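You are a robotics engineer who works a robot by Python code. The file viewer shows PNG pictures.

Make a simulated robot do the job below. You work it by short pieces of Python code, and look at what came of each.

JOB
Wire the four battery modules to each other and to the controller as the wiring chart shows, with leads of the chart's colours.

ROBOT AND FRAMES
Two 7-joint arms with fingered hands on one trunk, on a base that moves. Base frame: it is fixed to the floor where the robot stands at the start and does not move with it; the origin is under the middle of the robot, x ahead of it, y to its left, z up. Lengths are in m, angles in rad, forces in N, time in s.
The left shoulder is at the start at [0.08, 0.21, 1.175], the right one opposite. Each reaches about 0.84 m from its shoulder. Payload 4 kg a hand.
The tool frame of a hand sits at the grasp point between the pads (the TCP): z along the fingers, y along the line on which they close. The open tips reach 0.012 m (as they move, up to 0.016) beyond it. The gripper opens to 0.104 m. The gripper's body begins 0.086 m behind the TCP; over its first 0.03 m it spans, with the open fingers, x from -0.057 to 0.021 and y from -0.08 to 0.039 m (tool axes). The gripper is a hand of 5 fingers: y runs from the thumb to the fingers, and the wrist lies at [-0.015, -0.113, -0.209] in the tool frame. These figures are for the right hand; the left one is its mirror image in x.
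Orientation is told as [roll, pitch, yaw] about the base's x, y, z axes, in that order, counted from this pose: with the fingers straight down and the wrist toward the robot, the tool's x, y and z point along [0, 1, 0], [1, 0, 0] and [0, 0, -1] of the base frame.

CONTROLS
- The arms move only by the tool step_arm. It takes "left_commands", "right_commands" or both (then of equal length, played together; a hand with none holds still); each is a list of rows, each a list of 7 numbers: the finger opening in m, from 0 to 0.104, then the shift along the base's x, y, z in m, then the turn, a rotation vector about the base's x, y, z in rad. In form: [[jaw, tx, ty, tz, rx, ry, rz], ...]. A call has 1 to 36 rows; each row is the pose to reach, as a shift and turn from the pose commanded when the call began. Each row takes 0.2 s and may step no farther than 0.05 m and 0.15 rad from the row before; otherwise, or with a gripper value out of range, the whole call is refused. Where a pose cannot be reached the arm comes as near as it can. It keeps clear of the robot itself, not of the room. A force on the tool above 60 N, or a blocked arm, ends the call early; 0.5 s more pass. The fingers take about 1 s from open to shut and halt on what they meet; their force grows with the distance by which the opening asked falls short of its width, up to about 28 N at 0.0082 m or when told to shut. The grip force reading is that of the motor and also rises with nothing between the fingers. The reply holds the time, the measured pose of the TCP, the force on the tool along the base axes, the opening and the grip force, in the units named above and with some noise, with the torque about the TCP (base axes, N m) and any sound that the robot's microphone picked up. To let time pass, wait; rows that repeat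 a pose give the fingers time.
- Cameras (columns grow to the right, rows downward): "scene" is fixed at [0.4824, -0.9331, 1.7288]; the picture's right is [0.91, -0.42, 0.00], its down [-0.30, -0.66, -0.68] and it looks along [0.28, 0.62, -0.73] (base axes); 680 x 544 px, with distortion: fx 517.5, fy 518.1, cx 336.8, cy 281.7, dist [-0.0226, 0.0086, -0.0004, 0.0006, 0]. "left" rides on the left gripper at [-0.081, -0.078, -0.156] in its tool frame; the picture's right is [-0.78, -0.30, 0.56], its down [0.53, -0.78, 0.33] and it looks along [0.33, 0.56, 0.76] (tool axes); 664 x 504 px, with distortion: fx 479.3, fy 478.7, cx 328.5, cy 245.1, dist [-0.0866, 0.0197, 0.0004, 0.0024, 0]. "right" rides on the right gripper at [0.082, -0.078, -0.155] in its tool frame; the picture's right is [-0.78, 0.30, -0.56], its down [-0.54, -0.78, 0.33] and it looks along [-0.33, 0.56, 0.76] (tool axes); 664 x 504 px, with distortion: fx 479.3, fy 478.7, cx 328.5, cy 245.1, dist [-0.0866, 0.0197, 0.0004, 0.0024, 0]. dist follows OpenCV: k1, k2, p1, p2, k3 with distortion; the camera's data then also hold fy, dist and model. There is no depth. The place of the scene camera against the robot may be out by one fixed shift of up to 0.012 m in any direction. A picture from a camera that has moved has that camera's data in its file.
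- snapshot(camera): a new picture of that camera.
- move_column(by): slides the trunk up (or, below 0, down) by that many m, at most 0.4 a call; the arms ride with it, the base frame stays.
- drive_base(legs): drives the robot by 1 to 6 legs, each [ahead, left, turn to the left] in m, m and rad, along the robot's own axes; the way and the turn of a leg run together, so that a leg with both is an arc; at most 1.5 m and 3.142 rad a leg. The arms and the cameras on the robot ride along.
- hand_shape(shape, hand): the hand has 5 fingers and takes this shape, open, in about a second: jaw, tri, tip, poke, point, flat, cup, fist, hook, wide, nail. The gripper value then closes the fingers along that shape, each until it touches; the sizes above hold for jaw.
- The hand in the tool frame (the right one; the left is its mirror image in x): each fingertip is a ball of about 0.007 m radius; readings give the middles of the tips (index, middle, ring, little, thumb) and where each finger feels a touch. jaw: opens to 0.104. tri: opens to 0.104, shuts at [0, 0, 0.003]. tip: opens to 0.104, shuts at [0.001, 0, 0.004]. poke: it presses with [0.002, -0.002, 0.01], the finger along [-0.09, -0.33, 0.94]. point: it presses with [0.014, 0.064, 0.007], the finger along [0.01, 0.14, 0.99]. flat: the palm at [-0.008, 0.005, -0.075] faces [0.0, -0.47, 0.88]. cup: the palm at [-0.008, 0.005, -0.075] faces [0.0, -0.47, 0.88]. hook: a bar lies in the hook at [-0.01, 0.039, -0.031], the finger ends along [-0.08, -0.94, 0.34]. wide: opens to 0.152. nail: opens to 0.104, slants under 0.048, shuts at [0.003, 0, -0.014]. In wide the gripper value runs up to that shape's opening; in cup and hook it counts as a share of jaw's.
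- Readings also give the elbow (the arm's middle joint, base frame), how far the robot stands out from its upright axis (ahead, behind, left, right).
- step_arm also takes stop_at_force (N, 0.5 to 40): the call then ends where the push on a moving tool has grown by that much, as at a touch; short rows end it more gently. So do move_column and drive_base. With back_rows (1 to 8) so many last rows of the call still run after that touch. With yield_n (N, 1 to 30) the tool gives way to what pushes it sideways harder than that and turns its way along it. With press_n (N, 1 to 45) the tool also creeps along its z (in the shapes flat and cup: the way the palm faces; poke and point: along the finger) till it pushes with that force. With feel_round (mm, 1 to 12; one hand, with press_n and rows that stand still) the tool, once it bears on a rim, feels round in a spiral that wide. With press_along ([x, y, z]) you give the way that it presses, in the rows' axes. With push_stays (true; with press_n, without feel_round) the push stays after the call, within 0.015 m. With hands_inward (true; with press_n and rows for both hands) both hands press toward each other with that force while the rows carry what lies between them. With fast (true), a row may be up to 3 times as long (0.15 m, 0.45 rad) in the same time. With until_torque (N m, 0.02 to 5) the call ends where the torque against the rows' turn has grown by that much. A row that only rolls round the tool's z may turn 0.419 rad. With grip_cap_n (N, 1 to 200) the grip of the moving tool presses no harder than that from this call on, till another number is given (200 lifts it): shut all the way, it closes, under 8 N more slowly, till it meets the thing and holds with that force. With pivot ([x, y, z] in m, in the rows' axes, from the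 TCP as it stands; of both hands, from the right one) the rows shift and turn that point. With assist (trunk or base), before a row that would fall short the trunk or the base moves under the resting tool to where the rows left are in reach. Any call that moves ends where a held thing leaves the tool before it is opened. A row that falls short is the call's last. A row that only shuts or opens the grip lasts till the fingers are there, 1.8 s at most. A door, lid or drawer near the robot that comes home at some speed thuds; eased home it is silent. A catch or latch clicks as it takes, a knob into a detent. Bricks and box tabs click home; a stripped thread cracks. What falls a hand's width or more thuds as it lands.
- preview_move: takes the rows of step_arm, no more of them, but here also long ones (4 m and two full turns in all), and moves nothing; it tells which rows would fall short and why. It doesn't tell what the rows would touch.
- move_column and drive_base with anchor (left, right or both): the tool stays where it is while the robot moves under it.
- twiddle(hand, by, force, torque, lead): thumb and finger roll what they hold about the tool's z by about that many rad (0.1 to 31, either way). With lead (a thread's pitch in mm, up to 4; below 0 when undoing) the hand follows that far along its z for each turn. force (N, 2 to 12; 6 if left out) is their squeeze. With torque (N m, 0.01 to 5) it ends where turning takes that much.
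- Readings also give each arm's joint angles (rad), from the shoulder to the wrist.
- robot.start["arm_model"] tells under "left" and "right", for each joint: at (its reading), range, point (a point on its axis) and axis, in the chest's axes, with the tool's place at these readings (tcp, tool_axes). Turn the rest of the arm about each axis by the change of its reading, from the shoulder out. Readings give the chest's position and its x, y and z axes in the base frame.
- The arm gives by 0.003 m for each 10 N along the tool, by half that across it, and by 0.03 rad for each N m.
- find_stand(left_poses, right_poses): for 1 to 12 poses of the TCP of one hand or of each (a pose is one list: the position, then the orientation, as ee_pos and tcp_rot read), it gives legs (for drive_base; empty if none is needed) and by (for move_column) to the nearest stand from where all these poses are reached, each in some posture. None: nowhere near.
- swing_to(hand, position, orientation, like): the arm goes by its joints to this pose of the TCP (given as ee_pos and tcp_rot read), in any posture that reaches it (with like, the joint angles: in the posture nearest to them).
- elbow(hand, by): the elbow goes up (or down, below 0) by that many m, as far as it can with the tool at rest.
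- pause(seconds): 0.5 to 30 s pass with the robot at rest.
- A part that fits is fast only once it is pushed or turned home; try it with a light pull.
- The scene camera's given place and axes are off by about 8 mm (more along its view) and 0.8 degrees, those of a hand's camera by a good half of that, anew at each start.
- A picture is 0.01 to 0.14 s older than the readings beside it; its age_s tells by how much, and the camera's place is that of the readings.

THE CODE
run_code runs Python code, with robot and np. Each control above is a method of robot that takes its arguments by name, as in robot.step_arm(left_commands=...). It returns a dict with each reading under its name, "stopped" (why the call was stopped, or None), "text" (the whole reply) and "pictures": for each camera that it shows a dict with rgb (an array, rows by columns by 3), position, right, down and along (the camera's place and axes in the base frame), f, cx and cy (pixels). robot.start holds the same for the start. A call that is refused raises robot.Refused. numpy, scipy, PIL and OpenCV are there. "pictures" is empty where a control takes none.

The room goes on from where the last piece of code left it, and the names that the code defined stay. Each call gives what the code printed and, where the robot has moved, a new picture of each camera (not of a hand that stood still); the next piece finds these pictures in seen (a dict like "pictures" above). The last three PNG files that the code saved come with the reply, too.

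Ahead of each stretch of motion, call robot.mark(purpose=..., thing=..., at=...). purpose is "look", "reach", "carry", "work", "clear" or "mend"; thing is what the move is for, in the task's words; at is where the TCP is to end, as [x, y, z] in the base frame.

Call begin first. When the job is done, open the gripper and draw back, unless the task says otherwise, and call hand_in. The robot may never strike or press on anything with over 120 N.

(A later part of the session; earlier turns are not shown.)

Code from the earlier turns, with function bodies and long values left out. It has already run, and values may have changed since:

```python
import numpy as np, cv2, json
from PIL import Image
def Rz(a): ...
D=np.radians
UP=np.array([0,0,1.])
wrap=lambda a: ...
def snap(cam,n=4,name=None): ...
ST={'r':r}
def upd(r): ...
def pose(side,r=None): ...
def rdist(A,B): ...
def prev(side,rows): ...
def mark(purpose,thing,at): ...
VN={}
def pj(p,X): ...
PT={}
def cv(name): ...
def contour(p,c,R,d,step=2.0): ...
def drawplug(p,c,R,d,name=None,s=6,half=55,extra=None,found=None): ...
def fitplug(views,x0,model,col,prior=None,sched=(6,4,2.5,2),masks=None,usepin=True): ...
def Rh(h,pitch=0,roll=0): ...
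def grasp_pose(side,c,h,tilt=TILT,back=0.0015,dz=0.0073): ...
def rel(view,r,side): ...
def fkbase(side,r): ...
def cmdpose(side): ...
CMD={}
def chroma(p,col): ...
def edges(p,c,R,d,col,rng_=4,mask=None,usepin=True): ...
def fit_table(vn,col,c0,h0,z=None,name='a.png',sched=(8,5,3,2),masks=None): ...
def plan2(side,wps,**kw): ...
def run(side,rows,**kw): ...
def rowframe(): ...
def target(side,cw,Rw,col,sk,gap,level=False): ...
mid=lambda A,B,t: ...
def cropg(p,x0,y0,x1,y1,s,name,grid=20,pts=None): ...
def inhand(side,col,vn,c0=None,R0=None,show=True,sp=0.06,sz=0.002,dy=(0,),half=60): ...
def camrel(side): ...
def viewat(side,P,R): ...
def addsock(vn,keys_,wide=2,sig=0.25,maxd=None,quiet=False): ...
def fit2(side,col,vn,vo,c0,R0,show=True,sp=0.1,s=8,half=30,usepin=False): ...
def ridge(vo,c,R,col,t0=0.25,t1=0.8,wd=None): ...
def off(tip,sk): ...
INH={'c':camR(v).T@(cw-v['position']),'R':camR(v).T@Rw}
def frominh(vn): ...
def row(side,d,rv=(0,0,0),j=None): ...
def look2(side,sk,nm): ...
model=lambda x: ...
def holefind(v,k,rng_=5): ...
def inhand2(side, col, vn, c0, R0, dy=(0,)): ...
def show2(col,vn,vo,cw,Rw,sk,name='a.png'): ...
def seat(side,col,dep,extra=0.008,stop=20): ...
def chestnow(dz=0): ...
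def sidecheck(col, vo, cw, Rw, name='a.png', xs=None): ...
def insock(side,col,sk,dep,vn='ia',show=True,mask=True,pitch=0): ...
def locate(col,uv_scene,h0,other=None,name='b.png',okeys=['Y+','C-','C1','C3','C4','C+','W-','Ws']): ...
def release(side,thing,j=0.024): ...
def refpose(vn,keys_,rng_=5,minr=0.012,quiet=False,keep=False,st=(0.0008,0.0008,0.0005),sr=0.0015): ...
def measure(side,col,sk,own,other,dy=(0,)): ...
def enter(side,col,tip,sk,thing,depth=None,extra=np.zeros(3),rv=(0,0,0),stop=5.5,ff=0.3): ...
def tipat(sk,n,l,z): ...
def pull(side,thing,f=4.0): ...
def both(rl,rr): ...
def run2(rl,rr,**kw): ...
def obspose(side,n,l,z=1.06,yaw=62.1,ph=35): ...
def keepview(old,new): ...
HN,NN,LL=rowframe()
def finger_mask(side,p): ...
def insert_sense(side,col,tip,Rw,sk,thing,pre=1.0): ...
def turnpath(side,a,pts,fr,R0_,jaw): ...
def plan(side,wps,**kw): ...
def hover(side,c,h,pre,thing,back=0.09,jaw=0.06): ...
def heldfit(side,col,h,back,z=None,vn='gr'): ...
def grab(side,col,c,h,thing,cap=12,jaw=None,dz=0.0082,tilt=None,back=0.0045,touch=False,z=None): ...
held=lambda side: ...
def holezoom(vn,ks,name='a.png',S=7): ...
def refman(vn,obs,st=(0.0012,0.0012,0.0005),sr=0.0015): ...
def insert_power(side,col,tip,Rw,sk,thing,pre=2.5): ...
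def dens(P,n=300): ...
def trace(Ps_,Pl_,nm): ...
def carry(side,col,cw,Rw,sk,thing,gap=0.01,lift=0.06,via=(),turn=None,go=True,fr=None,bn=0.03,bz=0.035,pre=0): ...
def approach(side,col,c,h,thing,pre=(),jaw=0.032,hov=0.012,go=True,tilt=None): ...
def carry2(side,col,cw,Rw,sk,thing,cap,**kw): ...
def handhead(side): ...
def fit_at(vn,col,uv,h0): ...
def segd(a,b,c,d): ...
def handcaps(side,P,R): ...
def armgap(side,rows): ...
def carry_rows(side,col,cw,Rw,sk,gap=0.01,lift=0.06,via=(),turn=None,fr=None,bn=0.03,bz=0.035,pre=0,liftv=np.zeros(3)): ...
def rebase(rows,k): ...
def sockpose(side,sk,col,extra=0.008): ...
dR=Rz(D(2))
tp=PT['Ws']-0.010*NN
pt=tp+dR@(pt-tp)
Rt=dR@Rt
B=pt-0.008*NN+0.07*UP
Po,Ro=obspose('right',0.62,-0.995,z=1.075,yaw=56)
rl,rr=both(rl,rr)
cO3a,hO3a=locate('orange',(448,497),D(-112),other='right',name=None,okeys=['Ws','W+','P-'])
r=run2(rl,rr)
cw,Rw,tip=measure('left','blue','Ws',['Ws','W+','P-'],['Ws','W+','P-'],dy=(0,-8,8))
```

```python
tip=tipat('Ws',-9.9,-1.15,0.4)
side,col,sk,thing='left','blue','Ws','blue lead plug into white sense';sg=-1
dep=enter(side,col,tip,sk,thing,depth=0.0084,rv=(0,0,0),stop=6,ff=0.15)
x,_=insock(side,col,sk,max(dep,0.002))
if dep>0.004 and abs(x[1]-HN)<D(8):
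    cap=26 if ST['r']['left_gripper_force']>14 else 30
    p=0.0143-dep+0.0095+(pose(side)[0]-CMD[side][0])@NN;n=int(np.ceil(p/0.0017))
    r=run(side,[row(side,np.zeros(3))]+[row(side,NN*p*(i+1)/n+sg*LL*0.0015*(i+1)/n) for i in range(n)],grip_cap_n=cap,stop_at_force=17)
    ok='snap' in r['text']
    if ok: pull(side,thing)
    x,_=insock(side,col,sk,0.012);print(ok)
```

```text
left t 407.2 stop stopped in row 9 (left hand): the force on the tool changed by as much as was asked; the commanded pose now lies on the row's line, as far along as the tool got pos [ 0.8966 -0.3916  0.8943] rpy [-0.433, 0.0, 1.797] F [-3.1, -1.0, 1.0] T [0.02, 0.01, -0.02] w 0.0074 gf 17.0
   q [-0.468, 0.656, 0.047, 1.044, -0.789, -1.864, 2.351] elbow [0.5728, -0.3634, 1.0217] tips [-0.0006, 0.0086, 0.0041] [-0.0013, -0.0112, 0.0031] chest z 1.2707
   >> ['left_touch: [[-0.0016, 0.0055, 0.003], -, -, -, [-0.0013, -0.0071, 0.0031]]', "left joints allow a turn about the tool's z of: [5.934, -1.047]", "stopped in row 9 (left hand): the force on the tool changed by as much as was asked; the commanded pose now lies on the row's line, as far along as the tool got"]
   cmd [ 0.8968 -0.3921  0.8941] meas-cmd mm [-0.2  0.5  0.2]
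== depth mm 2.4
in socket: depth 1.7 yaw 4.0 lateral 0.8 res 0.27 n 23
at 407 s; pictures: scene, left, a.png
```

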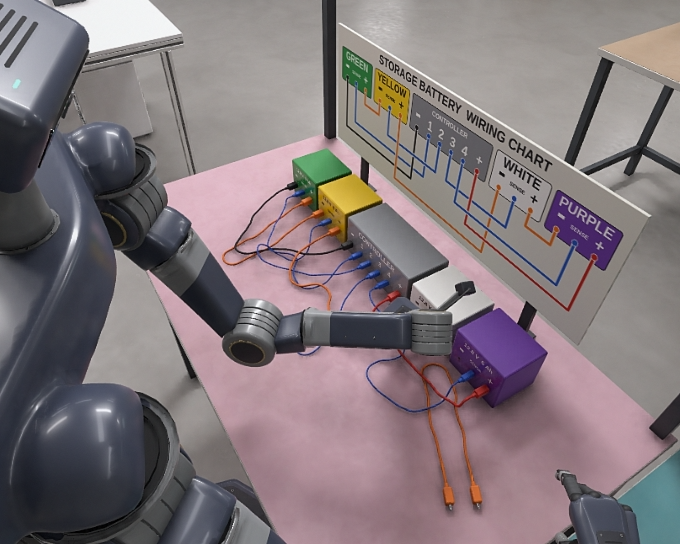

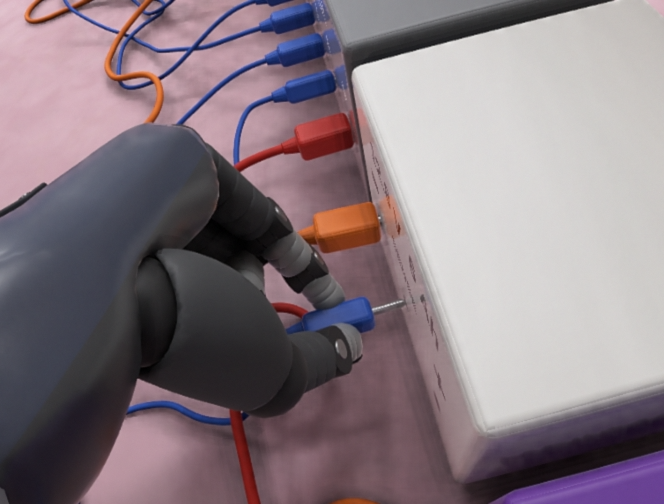

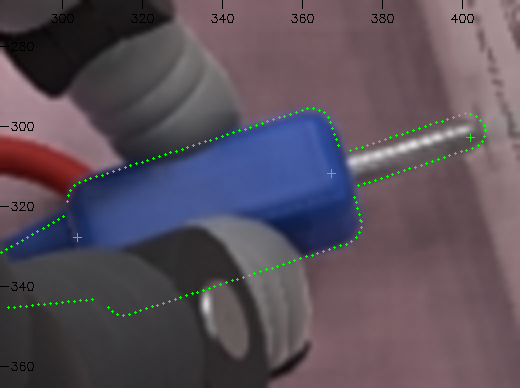

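```python
cw,Rw,tip=measure('left','blue','Ws',['W+','P-'],['W+','P-'],dy=(0,-4,4))
v1=cv('m1');v2=cv('m2')
u1=pj(v1,PT['Ws'])[0];u2=pj(v2,PT['Ws'])[0];print(u1,u2)
A=cropg(v1,int(u1[0])-30,int(u1[1])-20,int(u1[0])+14,int(u1[1])+20,14,None,grid=5,pts=[u1])
B=cropg(v2,int(u2[0])-24,int(u2[1])-18,int(u2[0])+11,int(u2[1])+10,20,None,grid=5,pts=[u2])
Image.fromarray(np.hstack([A,B])).save('b.png')
```

```text
m1 W+:(2.5,-3.3)103 P-:- | corr [-0.9 -0.8 -0.1 -0.5  0.5  0.1]
tip - socket (n,l,z) mm [ 1.  -0.4 -0.9]
own view: head 10.3 res 0.21 n 55
tip - socket (n,l,z) mm [ 0.5  0.3 -0.9]
side mm -21:+0.3(w8) -18:+0.5(w10) -15:+0.5(w12) -12:+0.2(w15) -9:+0.2(w16) 9:+8.9(w9) 11:-6.4(w5) 13:-1.9(w12) 15:-1.4(w10)
[404.3529 300.465 ] [142.277  109.5932]
at 407 s; pictures: a.png, b.png
```

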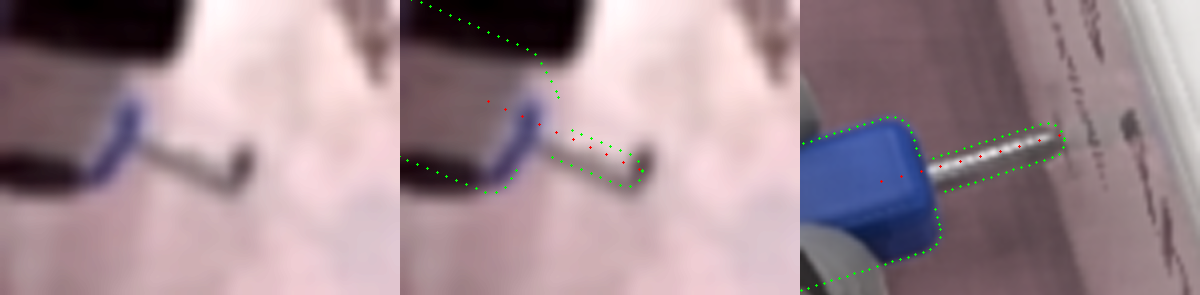

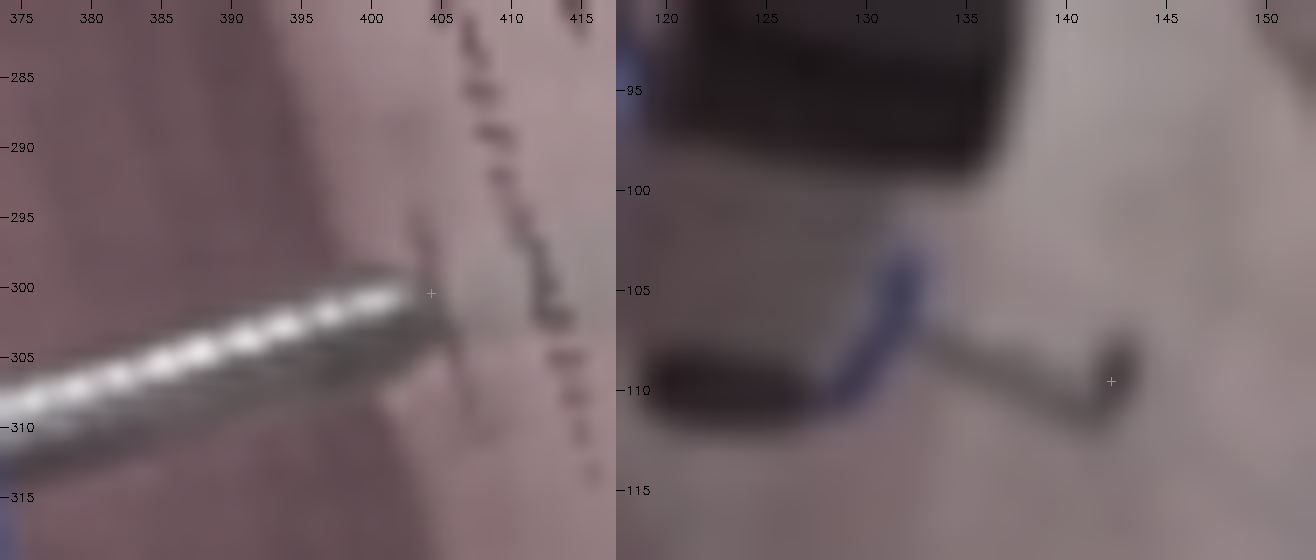

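```python
lat=0.0012*UP-0.0004*LL
mark('work',thing,CMD['left'][0]+lat+0.012*NN)
r=run('left',[row('left',-0.0012*NN+0.6*lat),row('left',-0.0008*NN+lat)])
P0=pose('left')[0]
r=run('left',[row('left',NN*s_) for s_ in np.arange(0.0013,0.0085,0.0013)],stop_at_force=6)
dep=(pose('left')[0]-P0)@NN+0.0005;print(dep)
x,_=insock('left','blue','Ws',max(dep,0.002))
```

```text
left t 408.0 stop None pos [ 0.8965 -0.3917  0.8965] rpy [-0.434, 0.0, 1.797] F [0.8, -0.5, -0.1] T [-0.02, -0.01, 0.0] w 0.0076 gf 8.4
   q [-0.469, 0.654, 0.047, 1.051, -0.791, -1.866, 2.351] elbow [0.5717, -0.3618, 1.0237] tips [-0.0014, 0.009, 0.0047] [-0.0019, -0.013, 0.0029] chest z 1.2695
   >> ['left_touch: [[-0.0004, 0.0044, 0.0041], -, -, -, [-0.0022, -0.0068, 0.003]]', "left joints allow a turn about the tool's z of: [5.934, -1.047]"]
   cmd [ 0.896  -0.3926  0.8953] meas-cmd mm [0.5 0.9 1.2]
left t 409.7 stop None pos [ 0.9022 -0.3921  0.8949] rpy [-0.433, 0.0, 1.797] F [-3.4, -0.8, 0.0] T [0.0, -0.02, -0.03] w 0.0075 gf 18.2
   q [-0.461, 0.674, 0.049, 1.018, -0.789, -1.852, 2.353] elbow [0.5739, -0.3664, 1.0213] tips [-0.0001, 0.0096, 0.0043] [-0.0006, -0.0115, 0.003] chest z 1.2712
   >> ['left_touch: [[-0.0011, 0.0048, 0.0033], -, -, -, [-0.0008, -0.0067, 0.0034]]', "left joints allow a turn about the tool's z of: [5.934, -0.873]"]
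   cmd [ 0.9038 -0.3916  0.8953] meas-cmd mm [-1.6 -0.5 -0.4]
0.006112603997669058
in socket: depth 8.0 yaw 4.8 lateral -0.8 res 0.22 n 29
at 410 s; pictures: scene, left, a.png
```

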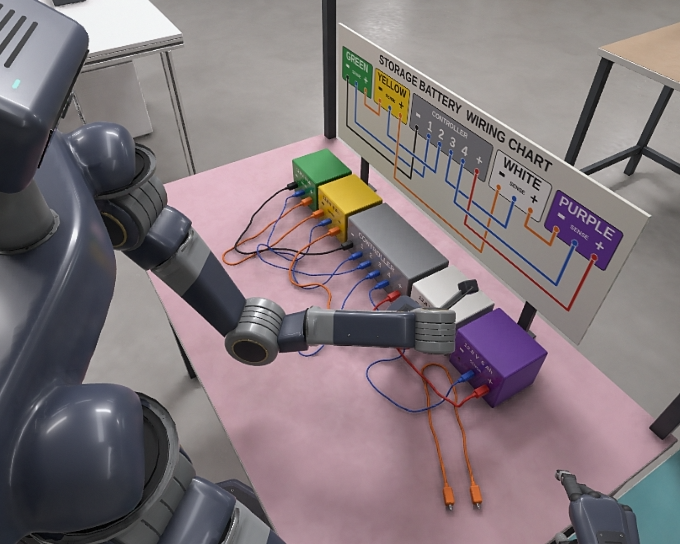

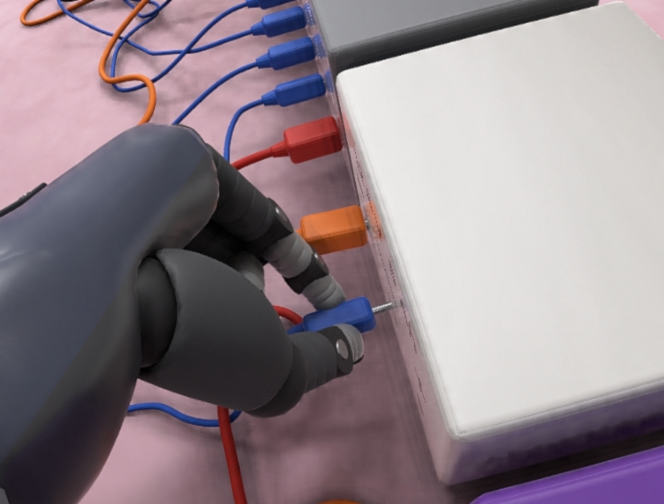

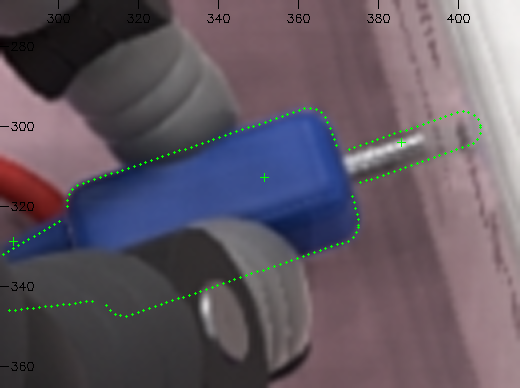

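```python
dep=0.0066
p=0.0143-dep+0.0095+(pose(side)[0]-CMD[side][0])@NN;n=int(np.ceil(p/0.0017))
r=run(side,[row(side,np.zeros(3))]+[row(side,NN*p*(i+1)/n+sg*LL*0.001*(i+1)/n) for i in range(n)],grip_cap_n=26,stop_at_force=17)
ok='snap' in r['text']
if ok: pull(side,thing)
x,_=insock(side,col,sk,0.012);print(ok)
```

```text
left t 412.4 stop None pos [ 0.9124 -0.3915  0.8959] rpy [-0.429, -0.003, 1.804] F [-15.3, 0.8, 2.9] T [0.02, 0.06, 0.05] w 0.0065 gf 25.7
   q [-0.445, 0.716, 0.052, 0.949, -0.789, -1.831, 2.358] elbow [0.5868, -0.3715, 1.0324] tips [-0.001, 0.0101, 0.0043] [0.0016, -0.0101, 0.0024] chest z 1.2713
   >> ['left_touch: [[-0.0005, 0.0067, 0.0039], -, -, -, [0.0007, -0.0067, 0.0014]]', "left joints allow a turn about the tool's z of: [5.76, -0.873]", 'heard: snap']
   cmd [ 0.9194 -0.3908  0.8953] meas-cmd mm [-7.  -0.7  0.6]
left t 413.5 stop None pos [ 0.9075 -0.3918  0.8955] rpy [-0.44, 0.0, 1.8] F [4.5, 2.6, 0.5] T [0.01, 0.03, -0.03] w 0.0066 gf 26.1
   q [-0.457, 0.684, 0.049, 1.002, -0.792, -1.84, 2.358] elbow [0.5811, -0.3679, 1.026] tips [-0.0015, 0.0087, 0.004] [-0.0023, -0.0112, 0.0021] chest z 1.2702
   >> ['left_touch: [[-0.0006, 0.0063, 0.0027], -, -, -, [-0.0022, -0.0061, 0.0036]]', "left joints allow a turn about the tool's z of: [5.934, -0.873]"]
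   cmd [ 0.9064 -0.3923  0.8953] meas-cmd mm [1.1 0.5 0.2]
== pull N 4.8
in socket: depth 13.1 yaw 4.4 lateral 0.5 res 0.20 n 21
True
at 414 s; pictures: scene, left, a.png
```

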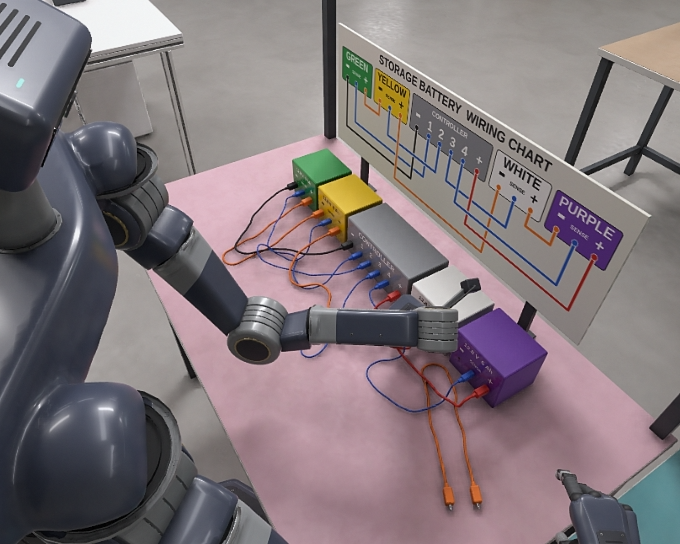

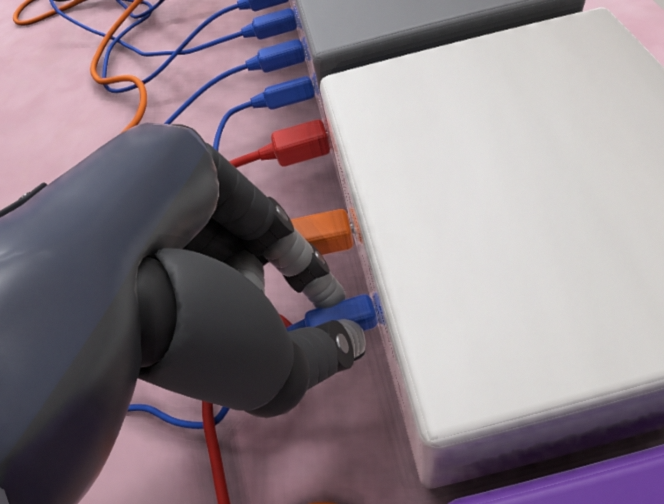

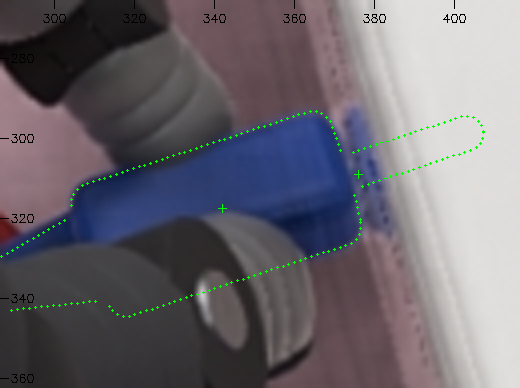

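```python
release('left','blue lead plug in white sense',0.022)
p0,R0_=CMD['left'];hh=handhead('left')
hg=hO3a+D(4);a=wrap(hg-hh)
pre=[(p0-0.055*R0_[:,2]-0.02*NN,Rz(0.04*a)@R0_,0.03)]+turnpath('left',a,[(0.81,-0.53,0.975)],[0.6],R0_,0.036)
rows=approach('left','orange',cO3a,hg,'orange lead plug for white plus',pre=pre,jaw=0.032,hov=0.013,go=False)
g=armgap('left',rows);print(g)
if g.min()>30:
    approach('left','orange',cO3a,hg,'orange lead plug for white plus',pre=pre,jaw=0.032,hov=0.013)
    snap('left',6,'g3');VN.pop('g3',None);c,h=fit_table(['g3'],'orange',cO3a,hO3a,sched=(14,8,5,3,2))
```

```text
left t 415.3 stop None pos [ 0.9004 -0.394   0.9161] rpy [-0.436, 0.002, 1.8] F [-0.7, -0.9, -0.6] T [0.05, -0.03, -0.01] w 0.0258 gf 0.0
   q [-0.466, 0.684, 0.042, 1.075, -0.801, -1.904, 2.314] elbow [0.5789, -0.3683, 1.0227] tips [-0.0002, 0.0177, 0.0036] [-0.0001, -0.0204, 0.0027] chest z 1.2722
   >> ["left joints allow a turn about the tool's z of: [5.934, -1.047]"]
   cmd [ 0.8993 -0.3938  0.9164] meas-cmd mm [ 1.1 -0.2 -0.3]
22 every row is in reach
every row is in reach
left fingertips at the last pose, as now bent (base frame): [[0.803, -0.703, 0.871], [0.79, -0.668, 0.914], [0.793, -0.65, 0.915], [0.796, -0.637, 0.915], [0.766, -0.691, 0.872]]
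[228. 243. 252. 260. 255. 251. 248. 246. 242. 239. 235. 224. 211. 193. 173. 153. 134. 115. 105. 107. 109. 109.]
22 every row is in reach
left t 420.1 stop None pos [ 0.7864 -0.6966  0.8761] rpy [-0.44, 0.002, -0.303] F [0.1, -0.4, 0.4] T [0.01, 0.02, -0.01] w 0.0325 gf 0.1
   q [-0.578, 0.435, -0.157, 1.311, 0.016, -0.977, 0.735] elbow [0.52, -0.3349, 0.9926] tips [0.0001, 0.0235, 0.0039] [0.0, -0.0233, 0.0029] chest z 1.2725
   >> ["left joints allow a turn about the tool's z of: [2.094, -1.92]"]
   cmd [ 0.7858 -0.6962  0.8751] meas-cmd mm [ 0.6 -0.4  1. ]
plug [ 0.7846 -0.7   ] head -111.7 res 0.33 n 115
at 420 s; pictures: scene, left, a.png
```

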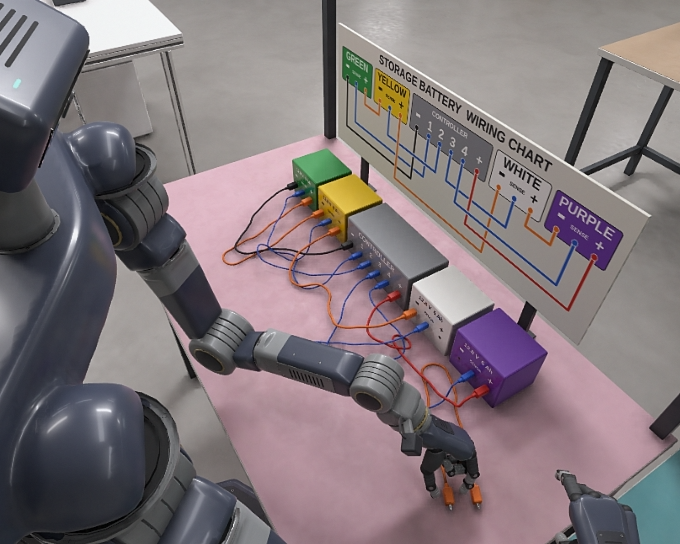

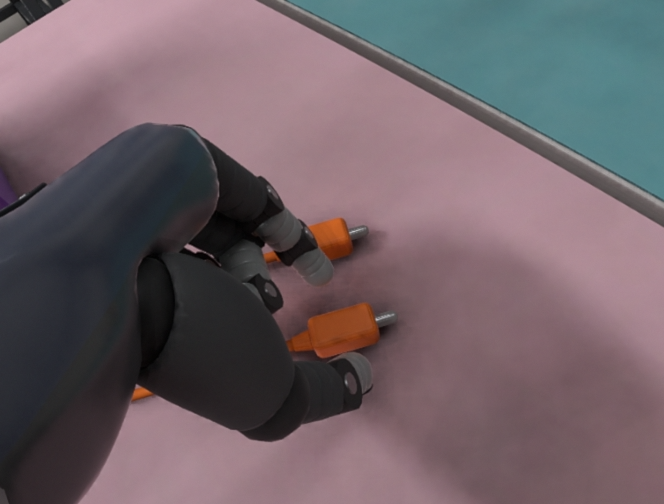

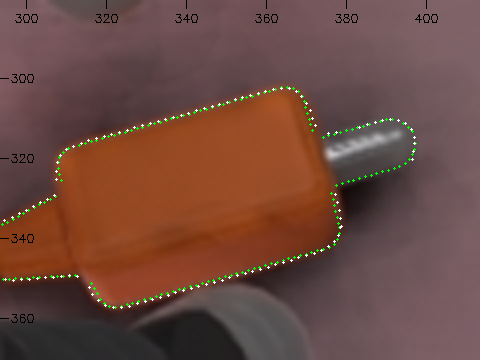

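```python
hg=h+D(4);s_=np.array([-np.sin(hg),np.cos(hg)])
cw,Rw=grab('left','orange',np.array(c[:2])+0.0006*s_,hg,'orange lead plug for white plus',back=0.005,dz=0.0075)
print(ST['r']['left_gripper_force'],INH['n'])
if ST['r']['left_gripper_force']>4 and INH['n']>40:
    rows,pt=carry_rows('left','orange',cw,Rw,'W+',gap=0.010,lift=0.06,liftv=np.array([0.003,0.015,0]),via=[(0.80,-0.57,0.975)],turn=D(120),fr=[0.1,0.65,1.0],bn=0.008,bz=0.072,pre=3)
    g=armgap('left',rows);print(g.min())
    if g.min()>30:
        mark('carry','orange lead plug to white plus',pt);r=run('left',rows,grip_cap_n=13 if ST['r']['left_gripper_force']>8 else 18)
        cw,Rw,tip=measure('left','orange','W+',['W+','P-'],['W+','P-'],dy=(0,-8,8));print(np.degrees(handhead('left')))
```

```text
left t 422.8 stop None pos [ 0.7867 -0.6925  0.8637] rpy [-0.44, 0.002, -0.303] F [0.2, -0.8, 0.8] T [0.03, 0.01, 0.04] w 0.0161 gf 12.5
   q [-0.572, 0.422, -0.155, 1.281, 0.019, -0.935, 0.728] elbow [0.5179, -0.3345, 0.9899] tips [-0.001, 0.0105, 0.003] [0.0004, -0.0127, 0.0018] chest z 1.2725
   >> ['left_touch: [[-0.0009, 0.0075, 0.0023], -, -, -, [-0.0016, -0.0084, 0.0025]]', "left joints allow a turn about the tool's z of: [1.92, -1.745]"]
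   cmd [ 0.7872 -0.6938  0.8623] meas-cmd mm [-0.5  1.3  1.4]
held: c [ 0.7838 -0.6984  0.8585] head -111.6 res 0.35 n 61 in tool [-3.7 -1.   7.4]
12.5 61
23 every row is in reach
113.0
left t 427.8 stop None pos [ 0.8938 -0.4329  0.8956] rpy [-0.438, 0.001, 1.813] F [0.0, -1.2, -0.2] T [-0.03, 0.05, 0.02] w 0.015 gf 13.3
   q [-0.623, 0.747, 0.222, 0.909, -0.899, -1.843, 2.421] elbow [0.5722, -0.4013, 1.0371] tips [-0.002, 0.0113, 0.0022] [-0.0026, -0.0129, 0.0025] chest z 1.2727
   >> ['left_touch: [[-0.0016, 0.0069, 0.0025], -, -, -, [-0.0021, -0.008, 0.0014]]', "left joints allow a turn about the tool's z of: [5.76, -0.873]"]
   cmd [ 0.8926 -0.4341  0.8947] meas-cmd mm [1.2 1.2 0.9]
m1 W+:(1.8,0.9)150 P-:- | corr [-0.6  0.4  0.   0.2  0.3  0.2]
tip - socket (n,l,z) mm [-8.5  0.5  1.2]
own view: head 13.4 res 0.34 n 62
tip - socket (n,l,z) mm [-7.   3.   1.2]
side mm -21:-1.7(w9) -18:-1.6(w11) -15:-0.2(w17) -12:-0.7(w19) -9:-1.5(w20) 9:-8.5(w10) 11:-3.4(w17) 13:-2.6(w17) 15:-1.9(w16)
13.752744531408585
at 428 s; pictures: scene, left, b.png, a.png
```

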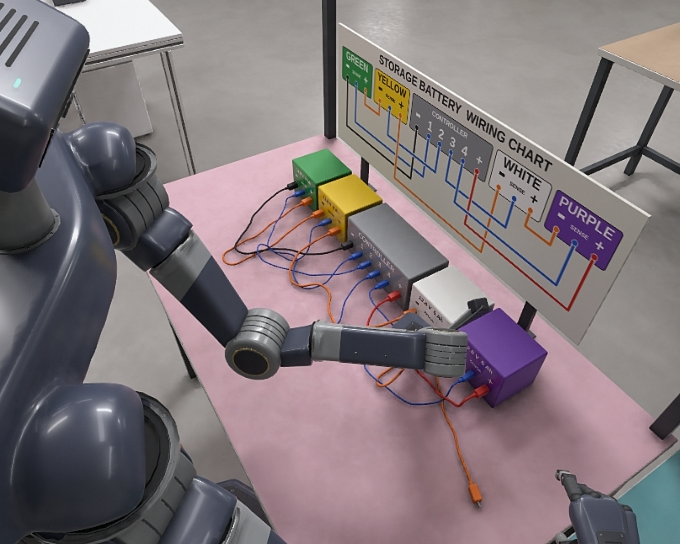

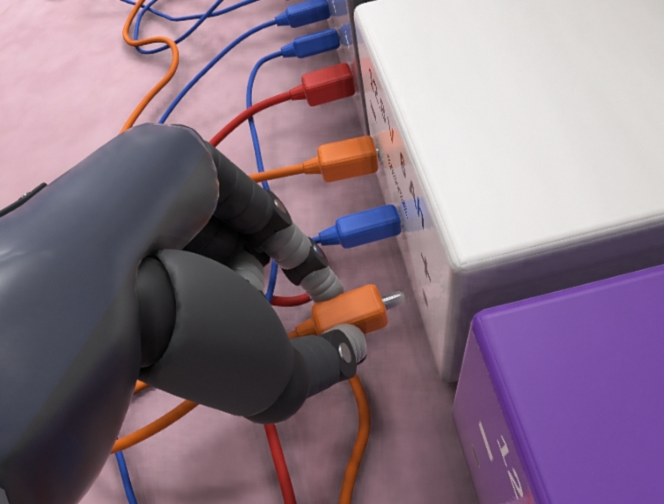

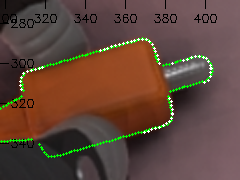

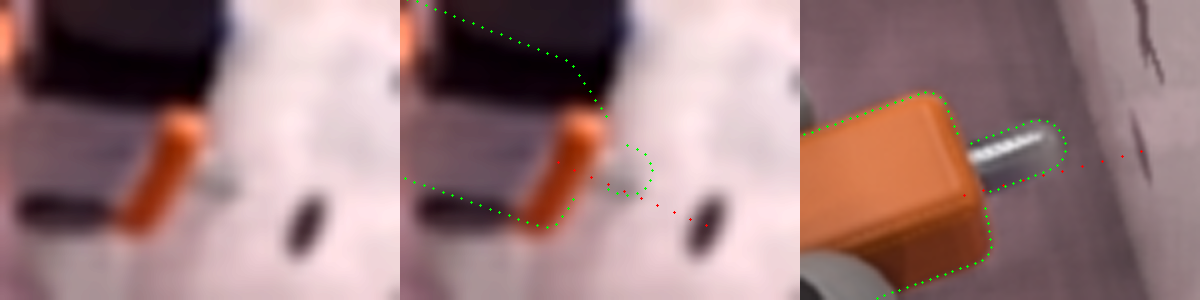

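```python
tip=tipat('W+',-6.8,3.4,-0.4)
ok=insert_power('left','orange',tip,Rw,'W+','orange lead plug into white plus',pre=5.0);print(ok)
```

```text
left t 429.7 stop None pos [ 0.9035 -0.4352  0.8968] rpy [-0.436, 0.0, 1.786] F [-3.3, 1.3, -0.1] T [0.0, 0.03, 0.04] w 0.0153 gf 13.1
   q [-0.607, 0.771, 0.215, 0.871, -0.901, -1.815, 2.405] elbow [0.5763, -0.4058, 1.0441] tips [-0.002, 0.0113, 0.0022] [-0.0026, -0.0129, 0.0025] chest z 1.27
   >> ['left_touch: [[-0.0021, 0.0064, 0.0034], -, -, -, [-0.0018, -0.0077, 0.0019]]', "left joints allow a turn about the tool's z of: [5.76, -0.873]"]
   cmd [ 0.9052 -0.4356  0.8951] meas-cmd mm [-1.7  0.4  1.7]
== depth mm 2.6
in socket: depth 3.7 yaw 6.0 lateral -0.4 res 0.32 n 47
left t 431.0 stop None pos [ 0.9064 -0.4339  0.8958] rpy [-0.436, -0.004, 1.79] F [-8.2, -0.6, 0.7] T [0.01, 0.01, 0.06] w 0.0136 gf 19.0
   q [-0.595, 0.784, 0.215, 0.848, -0.901, -1.806, 2.405] elbow [0.5791, -0.4033, 1.0455] tips [-0.0009, 0.0117, 0.0031] [0.0003, -0.0128, 0.002] chest z 1.2711
   >> ['left_touch: [[-0.001, 0.0088, 0.0025], -, -, -, [-0.0004, -0.0071, 0.0016]]', "left joints allow a turn about the tool's z of: [5.76, -0.873]"]
   cmd [ 0.9103 -0.4344  0.8951] meas-cmd mm [-3.9  0.5  0.7]
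in socket: depth 4.5 yaw 4.4 lateral 0.0 res 0.35 n 45
left t 432.7 stop None pos [ 0.9134 -0.4334  0.8959] rpy [-0.428, -0.006, 1.793] F [-15.1, 0.6, 0.2] T [0.0, 0.03, 0.07] w 0.0123 gf 26.0
   q [-0.579, 0.812, 0.215, 0.801, -0.902, -1.792, 2.409] elbow [0.5875, -0.4065, 1.0526] tips [-0.0009, 0.0121, 0.0032] [0.0021, -0.0108, 0.0021] chest z 1.2723
   >> ['left_touch: [[-0.0008, 0.0084, 0.0027], -, -, -, [0.0006, -0.0059, 0.0018]]', "left joints allow a turn about the tool's z of: [5.585, -0.873]", 'heard: snap']
   cmd [ 0.9198 -0.4339  0.8951] meas-cmd mm [-6.4  0.5  0.8]
left t 433.7 stop None pos [ 0.9097 -0.4326  0.8948] rpy [-0.442, -0.002, 1.785] F [5.0, 1.8, -0.9] T [-0.01, -0.01, -0.03] w 0.0118 gf 25.8
   q [-0.597, 0.778, 0.213, 0.86, -0.902, -1.803, 2.405] elbow [0.5764, -0.4014, 1.0454] tips [-0.002, 0.0107, 0.0023] [-0.0017, -0.0118, 0.0021] chest z 1.2708
   >> ['left_touch: [[-0.0021, 0.008, 0.0027], -, -, -, [-0.0016, -0.007, 0.0019]]', "left joints allow a turn about the tool's z of: [5.76, -0.873]"]
   cmd [ 0.9069 -0.4346  0.8951] meas-cmd mm [ 2.8  2.  -0.3]
== pull N 5.2
in socket: depth 9.9 yaw 4.4 lateral 0.8 res 0.36 n 39
True
at 434 s; pictures: scene, left, a.png
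```

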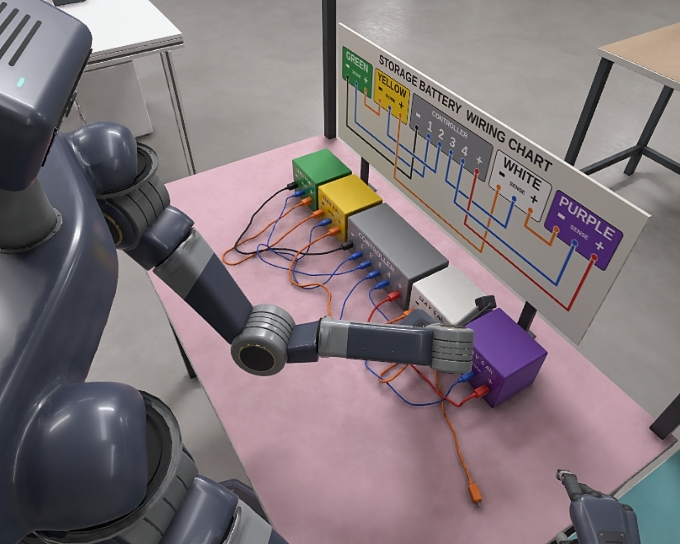

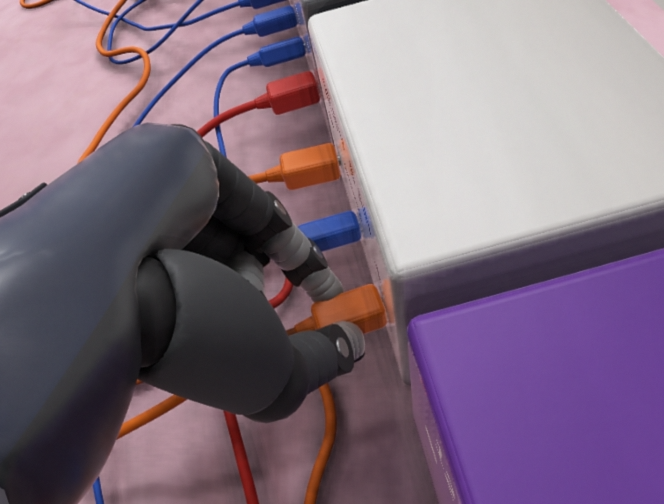

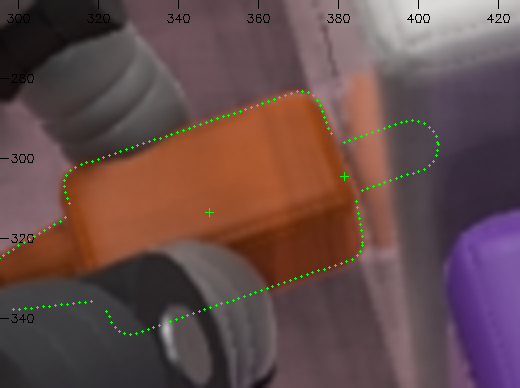

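```python
cO3b,hO3b=locate('orange',(475,492),D(-106),other='right',name='b.png',okeys=['P-'])
release('left','orange lead plug in white plus',0.026)
p0,R0_=CMD['left'];hh=handhead('left')
hg=hO3b+D(4);a=wrap(hg-hh)
pre=[(p0-0.055*R0_[:,2]-0.02*NN,Rz(0.04*a)@R0_,0.032)]+turnpath('left',a,[(0.835,-0.56,0.975)],[0.6],R0_,0.036)
rows=approach('left','orange',cO3b,hg,'orange lead plug for purple minus',pre=pre,jaw=0.032,hov=0.013,go=False)
g=armgap('left',rows);print(g)
if g.min()>30:
    approach('left','orange',cO3b,hg,'orange lead plug for purple minus',pre=pre,jaw=0.032,hov=0.013)
    snap('left',6,'g3');VN.pop('g3',None);c,h=fit_table(['g3'],'orange',cO3b,hO3b,sched=(14,8,5,3,2))
```

```text
located [ 0.828  -0.7141] head -104.0 res 0.23 n [63, 28]
left t 434.8 stop None pos [ 0.9017 -0.4348  0.9158] rpy [-0.438, -0.001, 1.785] F [0.8, 0.4, 0.1] T [-0.03, 0.03, -0.01] w 0.0285 gf 0.0
   q [-0.609, 0.773, 0.206, 0.934, -0.908, -1.859, 2.36] elbow [0.5754, -0.4027, 1.0428] tips [-0.001, 0.0206, 0.0045] [-0.0004, -0.0204, 0.0012] chest z 1.271
   >> ["left joints allow a turn about the tool's z of: [5.76, -0.873]"]
   cmd [ 0.9015 -0.4349  0.9163] meas-cmd mm [ 0.2  0.1 -0.5]
21 every row is in reach
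every row is in reach
left fingertips at the last pose, as now bent (base frame): [[0.848, -0.717, 0.872], [0.83, -0.68, 0.92], [0.831, -0.662, 0.92], [0.832, -0.648, 0.921], [0.807, -0.709, 0.874]]
[190. 206. 215. 224. 228. 219. 212. 207. 202. 197. 192. 179. 165. 150. 130. 110.  92.  82.  84.  86.  86.]
21 every row is in reach
left t 439.4 stop None pos [ 0.8285 -0.7125  0.8745] rpy [-0.439, 0.005, -0.165] F [-0.4, 0.1, -0.4] T [0.04, 0.03, 0.01] w 0.031 gf 0.1
   q [-0.698, 0.559, 0.019, 1.126, -0.134, -0.934, 0.846] elbow [0.5319, -0.3688, 1.0059] tips [-0.0017, 0.0227, 0.0043] [0.0003, -0.0237, 0.0035] chest z 1.2699
   >> ["left joints allow a turn about the tool's z of: [1.745, -1.396]"]
   cmd [ 0.8286 -0.7109  0.8751] meas-cmd mm [-0.1 -1.6 -0.6]
plug [ 0.829  -0.7145] head -103.8 res 0.57 n 112
at 439 s; pictures: scene, left, b.png, a.png
```

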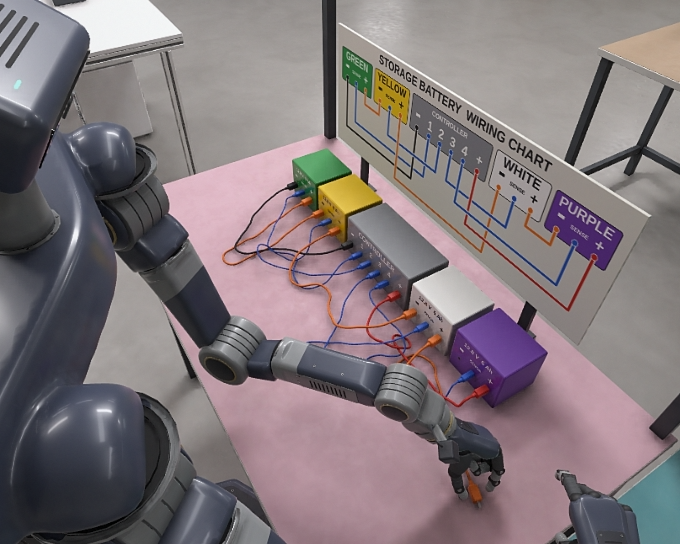

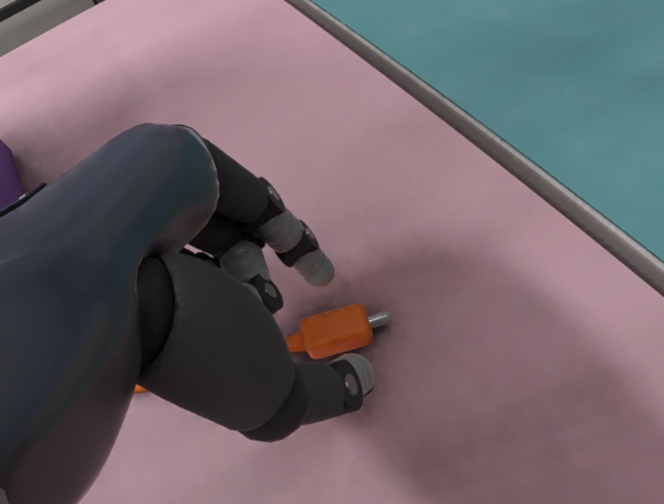

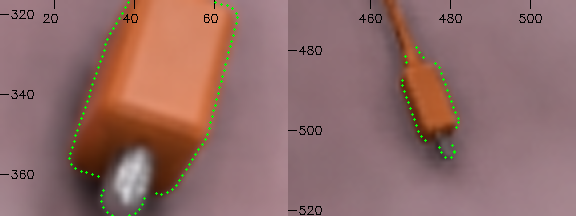

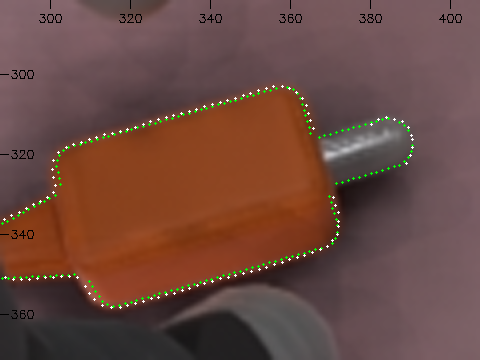

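```python
hg=h+D(4);s_=np.array([-np.sin(hg),np.cos(hg)])
cw,Rw=grab('left','orange',np.array(c[:2])+0.0008*s_+[0,0.001],hg,'orange lead plug for purple minus',back=0.005,dz=0.0078)
print(ST['r']['left_gripper_force'],INH['n'])
if ST['r']['left_gripper_force']>4 and INH['n']>40:
    rows,pt=carry_rows('left','orange',cw,Rw,'P-',gap=0.010,lift=0.06,liftv=np.array([-0.005,0.012,0]),via=[(0.825,-0.60,0.975)],turn=D(112),fr=[0.1,0.65,1.0],bn=0.008,bz=0.072,pre=3)
    g=armgap('left',rows);print(g.min(),prev('left',rows).split('\n')[0])
    if g.min()>30 and prev('left',rows).startswith('every'):
        mark('carry','orange lead plug to purple minus',pt);r=run('left',rows,grip_cap_n=13 if ST['r']['left_gripper_force']>8 else 18)
        cw,Rw,tip=measure('left','orange','P-',['P-'],['P-'],dy=(0,-8,8));print(np.degrees(handhead('left')))
```

```text
left t 441.9 stop None pos [ 0.8314 -0.7076  0.8626] rpy [-0.439, 0.005, -0.164] F [0.2, -0.2, 0.1] T [-0.02, -0.02, -0.02] w 0.0158 gf 12.0
   q [-0.688, 0.545, 0.021, 1.107, -0.129, -0.899, 0.838] elbow [0.5281, -0.3714, 1.0026] tips [-0.001, 0.0116, 0.0031] [0.0001, -0.013, 0.0024] chest z 1.2699
   >> ['left_touch: [[-0.0006, 0.0066, 0.0029], -, -, -, [0.0, -0.0077, 0.0026]]', "left joints allow a turn about the tool's z of: [1.745, -1.396]"]
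   cmd [ 0.8309 -0.7071  0.8626] meas-cmd mm [ 0.5 -0.5 -0. ]
held: c [ 0.8288 -0.714   0.8585] head -103.4 res 0.27 n 61 in tool [-4.4 -1.5  6.5]
12.0 61
22 every row is in reach
89.0 every row is in reach
left t 446.4 stop None pos [ 0.897  -0.4946  0.8952] rpy [-0.436, 0.002, 1.807] F [0.3, 0.5, -0.1] T [0.01, -0.02, -0.01] w 0.0136 gf 13.4
   q [-0.691, 0.927, 0.278, 0.613, -0.93, -1.805, 2.567] elbow [0.5871, -0.4413, 1.0733] tips [-0.0024, 0.0122, 0.0041] [-0.0008, -0.0128, 0.0021] chest z 1.2699
   >> ['left_touch: [[-0.0021, 0.008, 0.003], -, -, -, [-0.0015, -0.0067, 0.0029]]', "left joints allow a turn about the tool's z of: [5.76, -0.524]"]
   cmd [ 0.8982 -0.4948  0.895 ] meas-cmd mm [-1.2  0.2  0.2]
m1 no holes
tip - socket (n,l,z) mm [-10.2   0.2   0.3]
own view: head 10.1 res 0.40 n 74
tip - socket (n,l,z) mm [-8.7  1.1  0.3]
side mm -21:-0.9(w8) -18:-0.2(w12) -15:+0.4(w17) -12:-0.3(w20) -9:-0.7(w20) 9:-9.0(w4) 11:-7.1(w8) 13:-3.6(w13) 15:-2.6(w14)
13.422741477036272
at 446 s; pictures: scene, left, b.png, a.png
```

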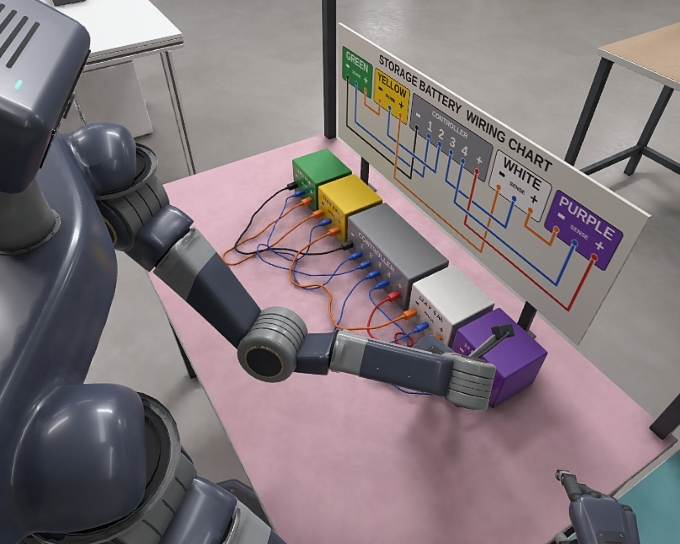

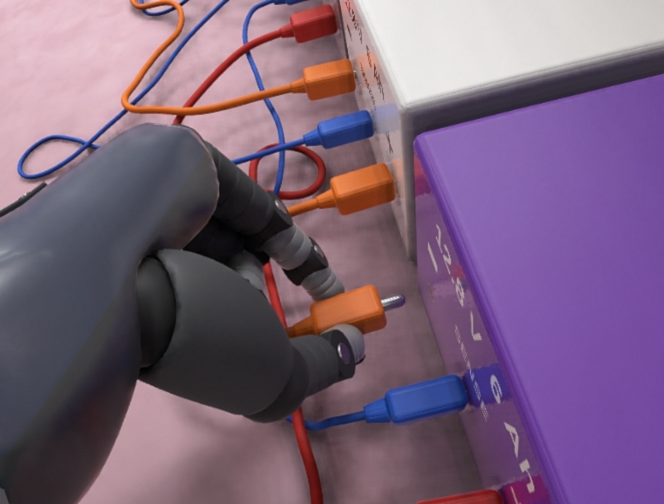

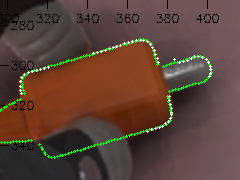

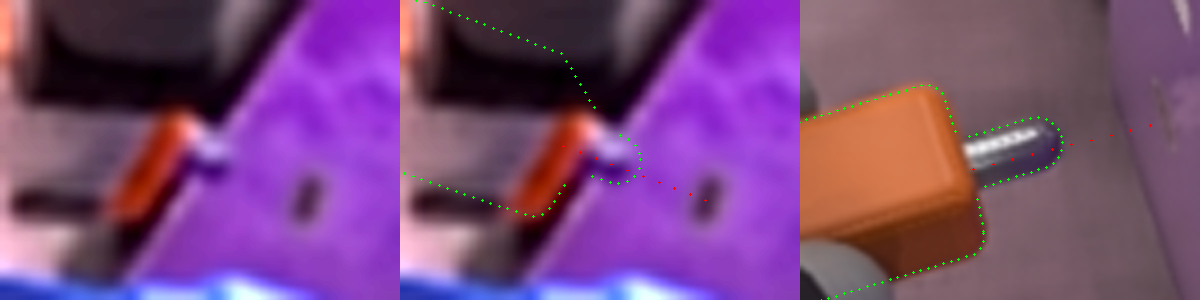

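```python
holezoom('m1',['P-'],S=12)
```

```text
P- [427.0845 294.8417] origin 407 272
at 446 s; pictures: a.png
```

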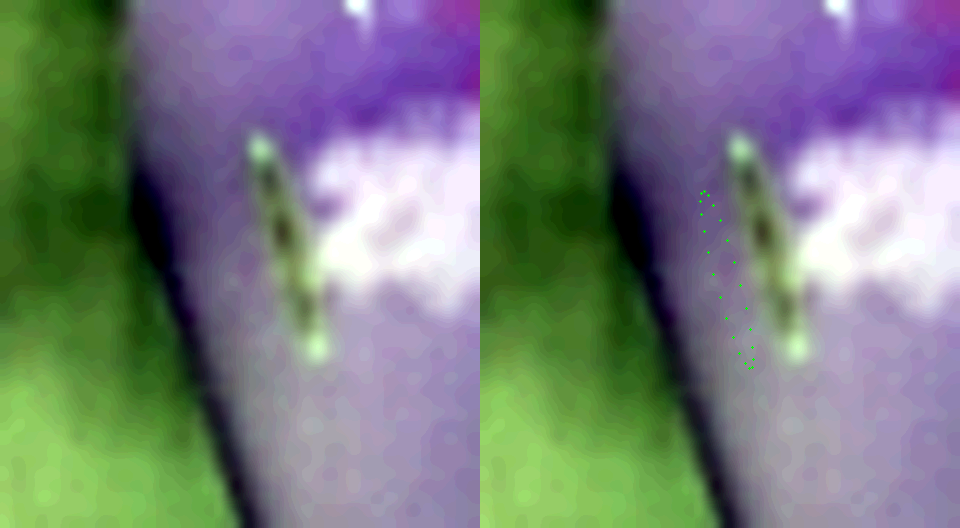

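```python
refman('m1',{'P-':(430.4,292.2)})
cw,Rw=frominh('m1');cw,Rw,tip=inhand2('left','orange','m1',cw,Rw,(0,));off(tip,'P-')
show2('orange','m1','m2',cw,Rw,'P-');sidecheck('orange','m2',cw,Rw,None)
```

```text
corr [-1.4 -0.8 -0.1 -0.3  0.4  0.2]
own view: head 10.3 res 0.36 n 74
tip - socket (n,l,z) mm [-10.3   0.4   0.2]
side mm -21:-0.4(w8) -18:-0.3(w9) -15:+1.0(w16) -12:+0.5(w19) -9:-0.1(w20) 9:-12.3(w4) 11:-8.1(w5) 13:-5.1(w10) 15:-2.7(w14)
at 446 s; pictures: a.png
```

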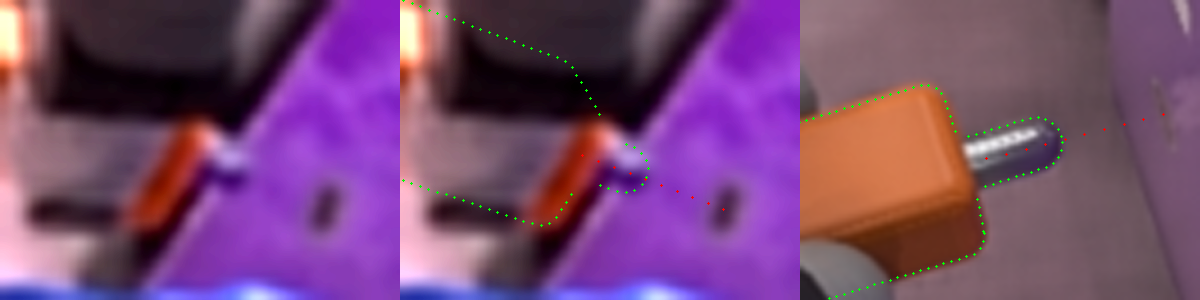

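```python
tip=tipat('P-',-10.3,0.4,0.2)
ok=insert_power('left','orange',tip,Rw,'P-','orange lead plug into purple minus',pre=3.6);print(ok)
```

```text
left t 448.4 stop None pos [ 0.9129 -0.4947  0.8965] rpy [-0.436, 0.0, 1.807] F [-2.7, -0.3, 0.1] T [0.0, 0.03, 0.0] w 0.0125 gf 12.9
   q [-0.654, 0.988, 0.272, 0.504, -0.934, -1.765, 2.588] elbow [0.6001, -0.4443, 1.0918] tips [-0.002, 0.0098, 0.0029] [-0.0012, -0.0118, 0.0021] chest z 1.2699
   >> ['left_touch: [[-0.0025, 0.0086, 0.0027], -, -, -, [-0.0013, -0.0069, 0.0015]]', "left joints allow a turn about the tool's z of: [5.585, -0.349]"]
   cmd [ 0.914  -0.4939  0.8948] meas-cmd mm [-1.1 -0.8  1.7]
== depth mm 5.5
in socket: depth 5.6 yaw 0.9 lateral 0.4 res 0.39 n 40
left t 449.7 stop None pos [ 0.9169 -0.4956  0.8972] rpy [-0.433, 0.0, 1.81] F [-8.4, 0.2, 1.6] T [0.0, 0.03, 0.04] w 0.01 gf 18.8
   q [-0.644, 1.011, 0.272, 0.464, -0.932, -1.756, 2.597] elbow [0.6045, -0.4437, 1.0947] tips [-0.0013, 0.0092, 0.004] [-0.0008, -0.0096, 0.0013] chest z 1.271
   >> ['left_touch: [[-0.0014, 0.0095, 0.0039], -, -, -, [-0.0009, -0.0049, 0.0015]]', "left joints allow a turn about the tool's z of: [5.585, -0.349]"]
   cmd [ 0.9194 -0.4947  0.8948] meas-cmd mm [-2.5 -0.9  2.4]
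in socket: depth 6.3 yaw 4.6 lateral -0.3 res 0.43 n 31
left t 451.5 stop None pos [ 0.9221 -0.4934  0.8962] rpy [-0.432, -0.006, 1.814] F [-15.9, 1.9, 3.1] T [0.03, 0.06, 0.08] w 0.0096 gf 25.8
   q [-0.621, 1.054, 0.269, 0.377, -0.934, -1.731, 2.625] elbow [0.6147, -0.4423, 1.1051] tips [-0.0008, 0.0103, 0.0031] [0.001, -0.0094, 0.001] chest z 1.27
   >> ['left_touch: [[-0.0011, 0.0106, 0.003], -, -, -, [0.0014, -0.0042, 0.0009]]', "left joints allow a turn about the tool's z of: [5.236, -0.349]", 'heard: snap']
   cmd [ 0.9289 -0.4941  0.8948] meas-cmd mm [-6.8  0.7  1.4]
left t 452.6 stop None pos [ 0.9194 -0.4933  0.8953] rpy [-0.442, 0.003, 1.804] F [4.8, -0.1, -2.1] T [-0.02, -0.01, -0.09] w 0.0089 gf 26.1
   q [-0.649, 0.993, 0.267, 0.494, -0.932, -1.756, 2.594] elbow [0.6027, -0.4435, 1.0907] tips [-0.0019, 0.01, 0.0027] [-0.0019, -0.01, 0.0024] chest z 1.2705
   >> ['left_touch: [[-0.001, 0.01, 0.0025], -, -, -, [-0.0021, -0.0055, 0.0015]]', "left joints allow a turn about the tool's z of: [5.585, -0.349]"]
   cmd [ 0.9155 -0.4946  0.8948] meas-cmd mm [3.9 1.3 0.5]
== pull N 4.8
in socket: depth 10.0 yaw 2.3 lateral 1.3 res 0.33 n 26
True
at 453 s; pictures: scene, left, a.png
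```

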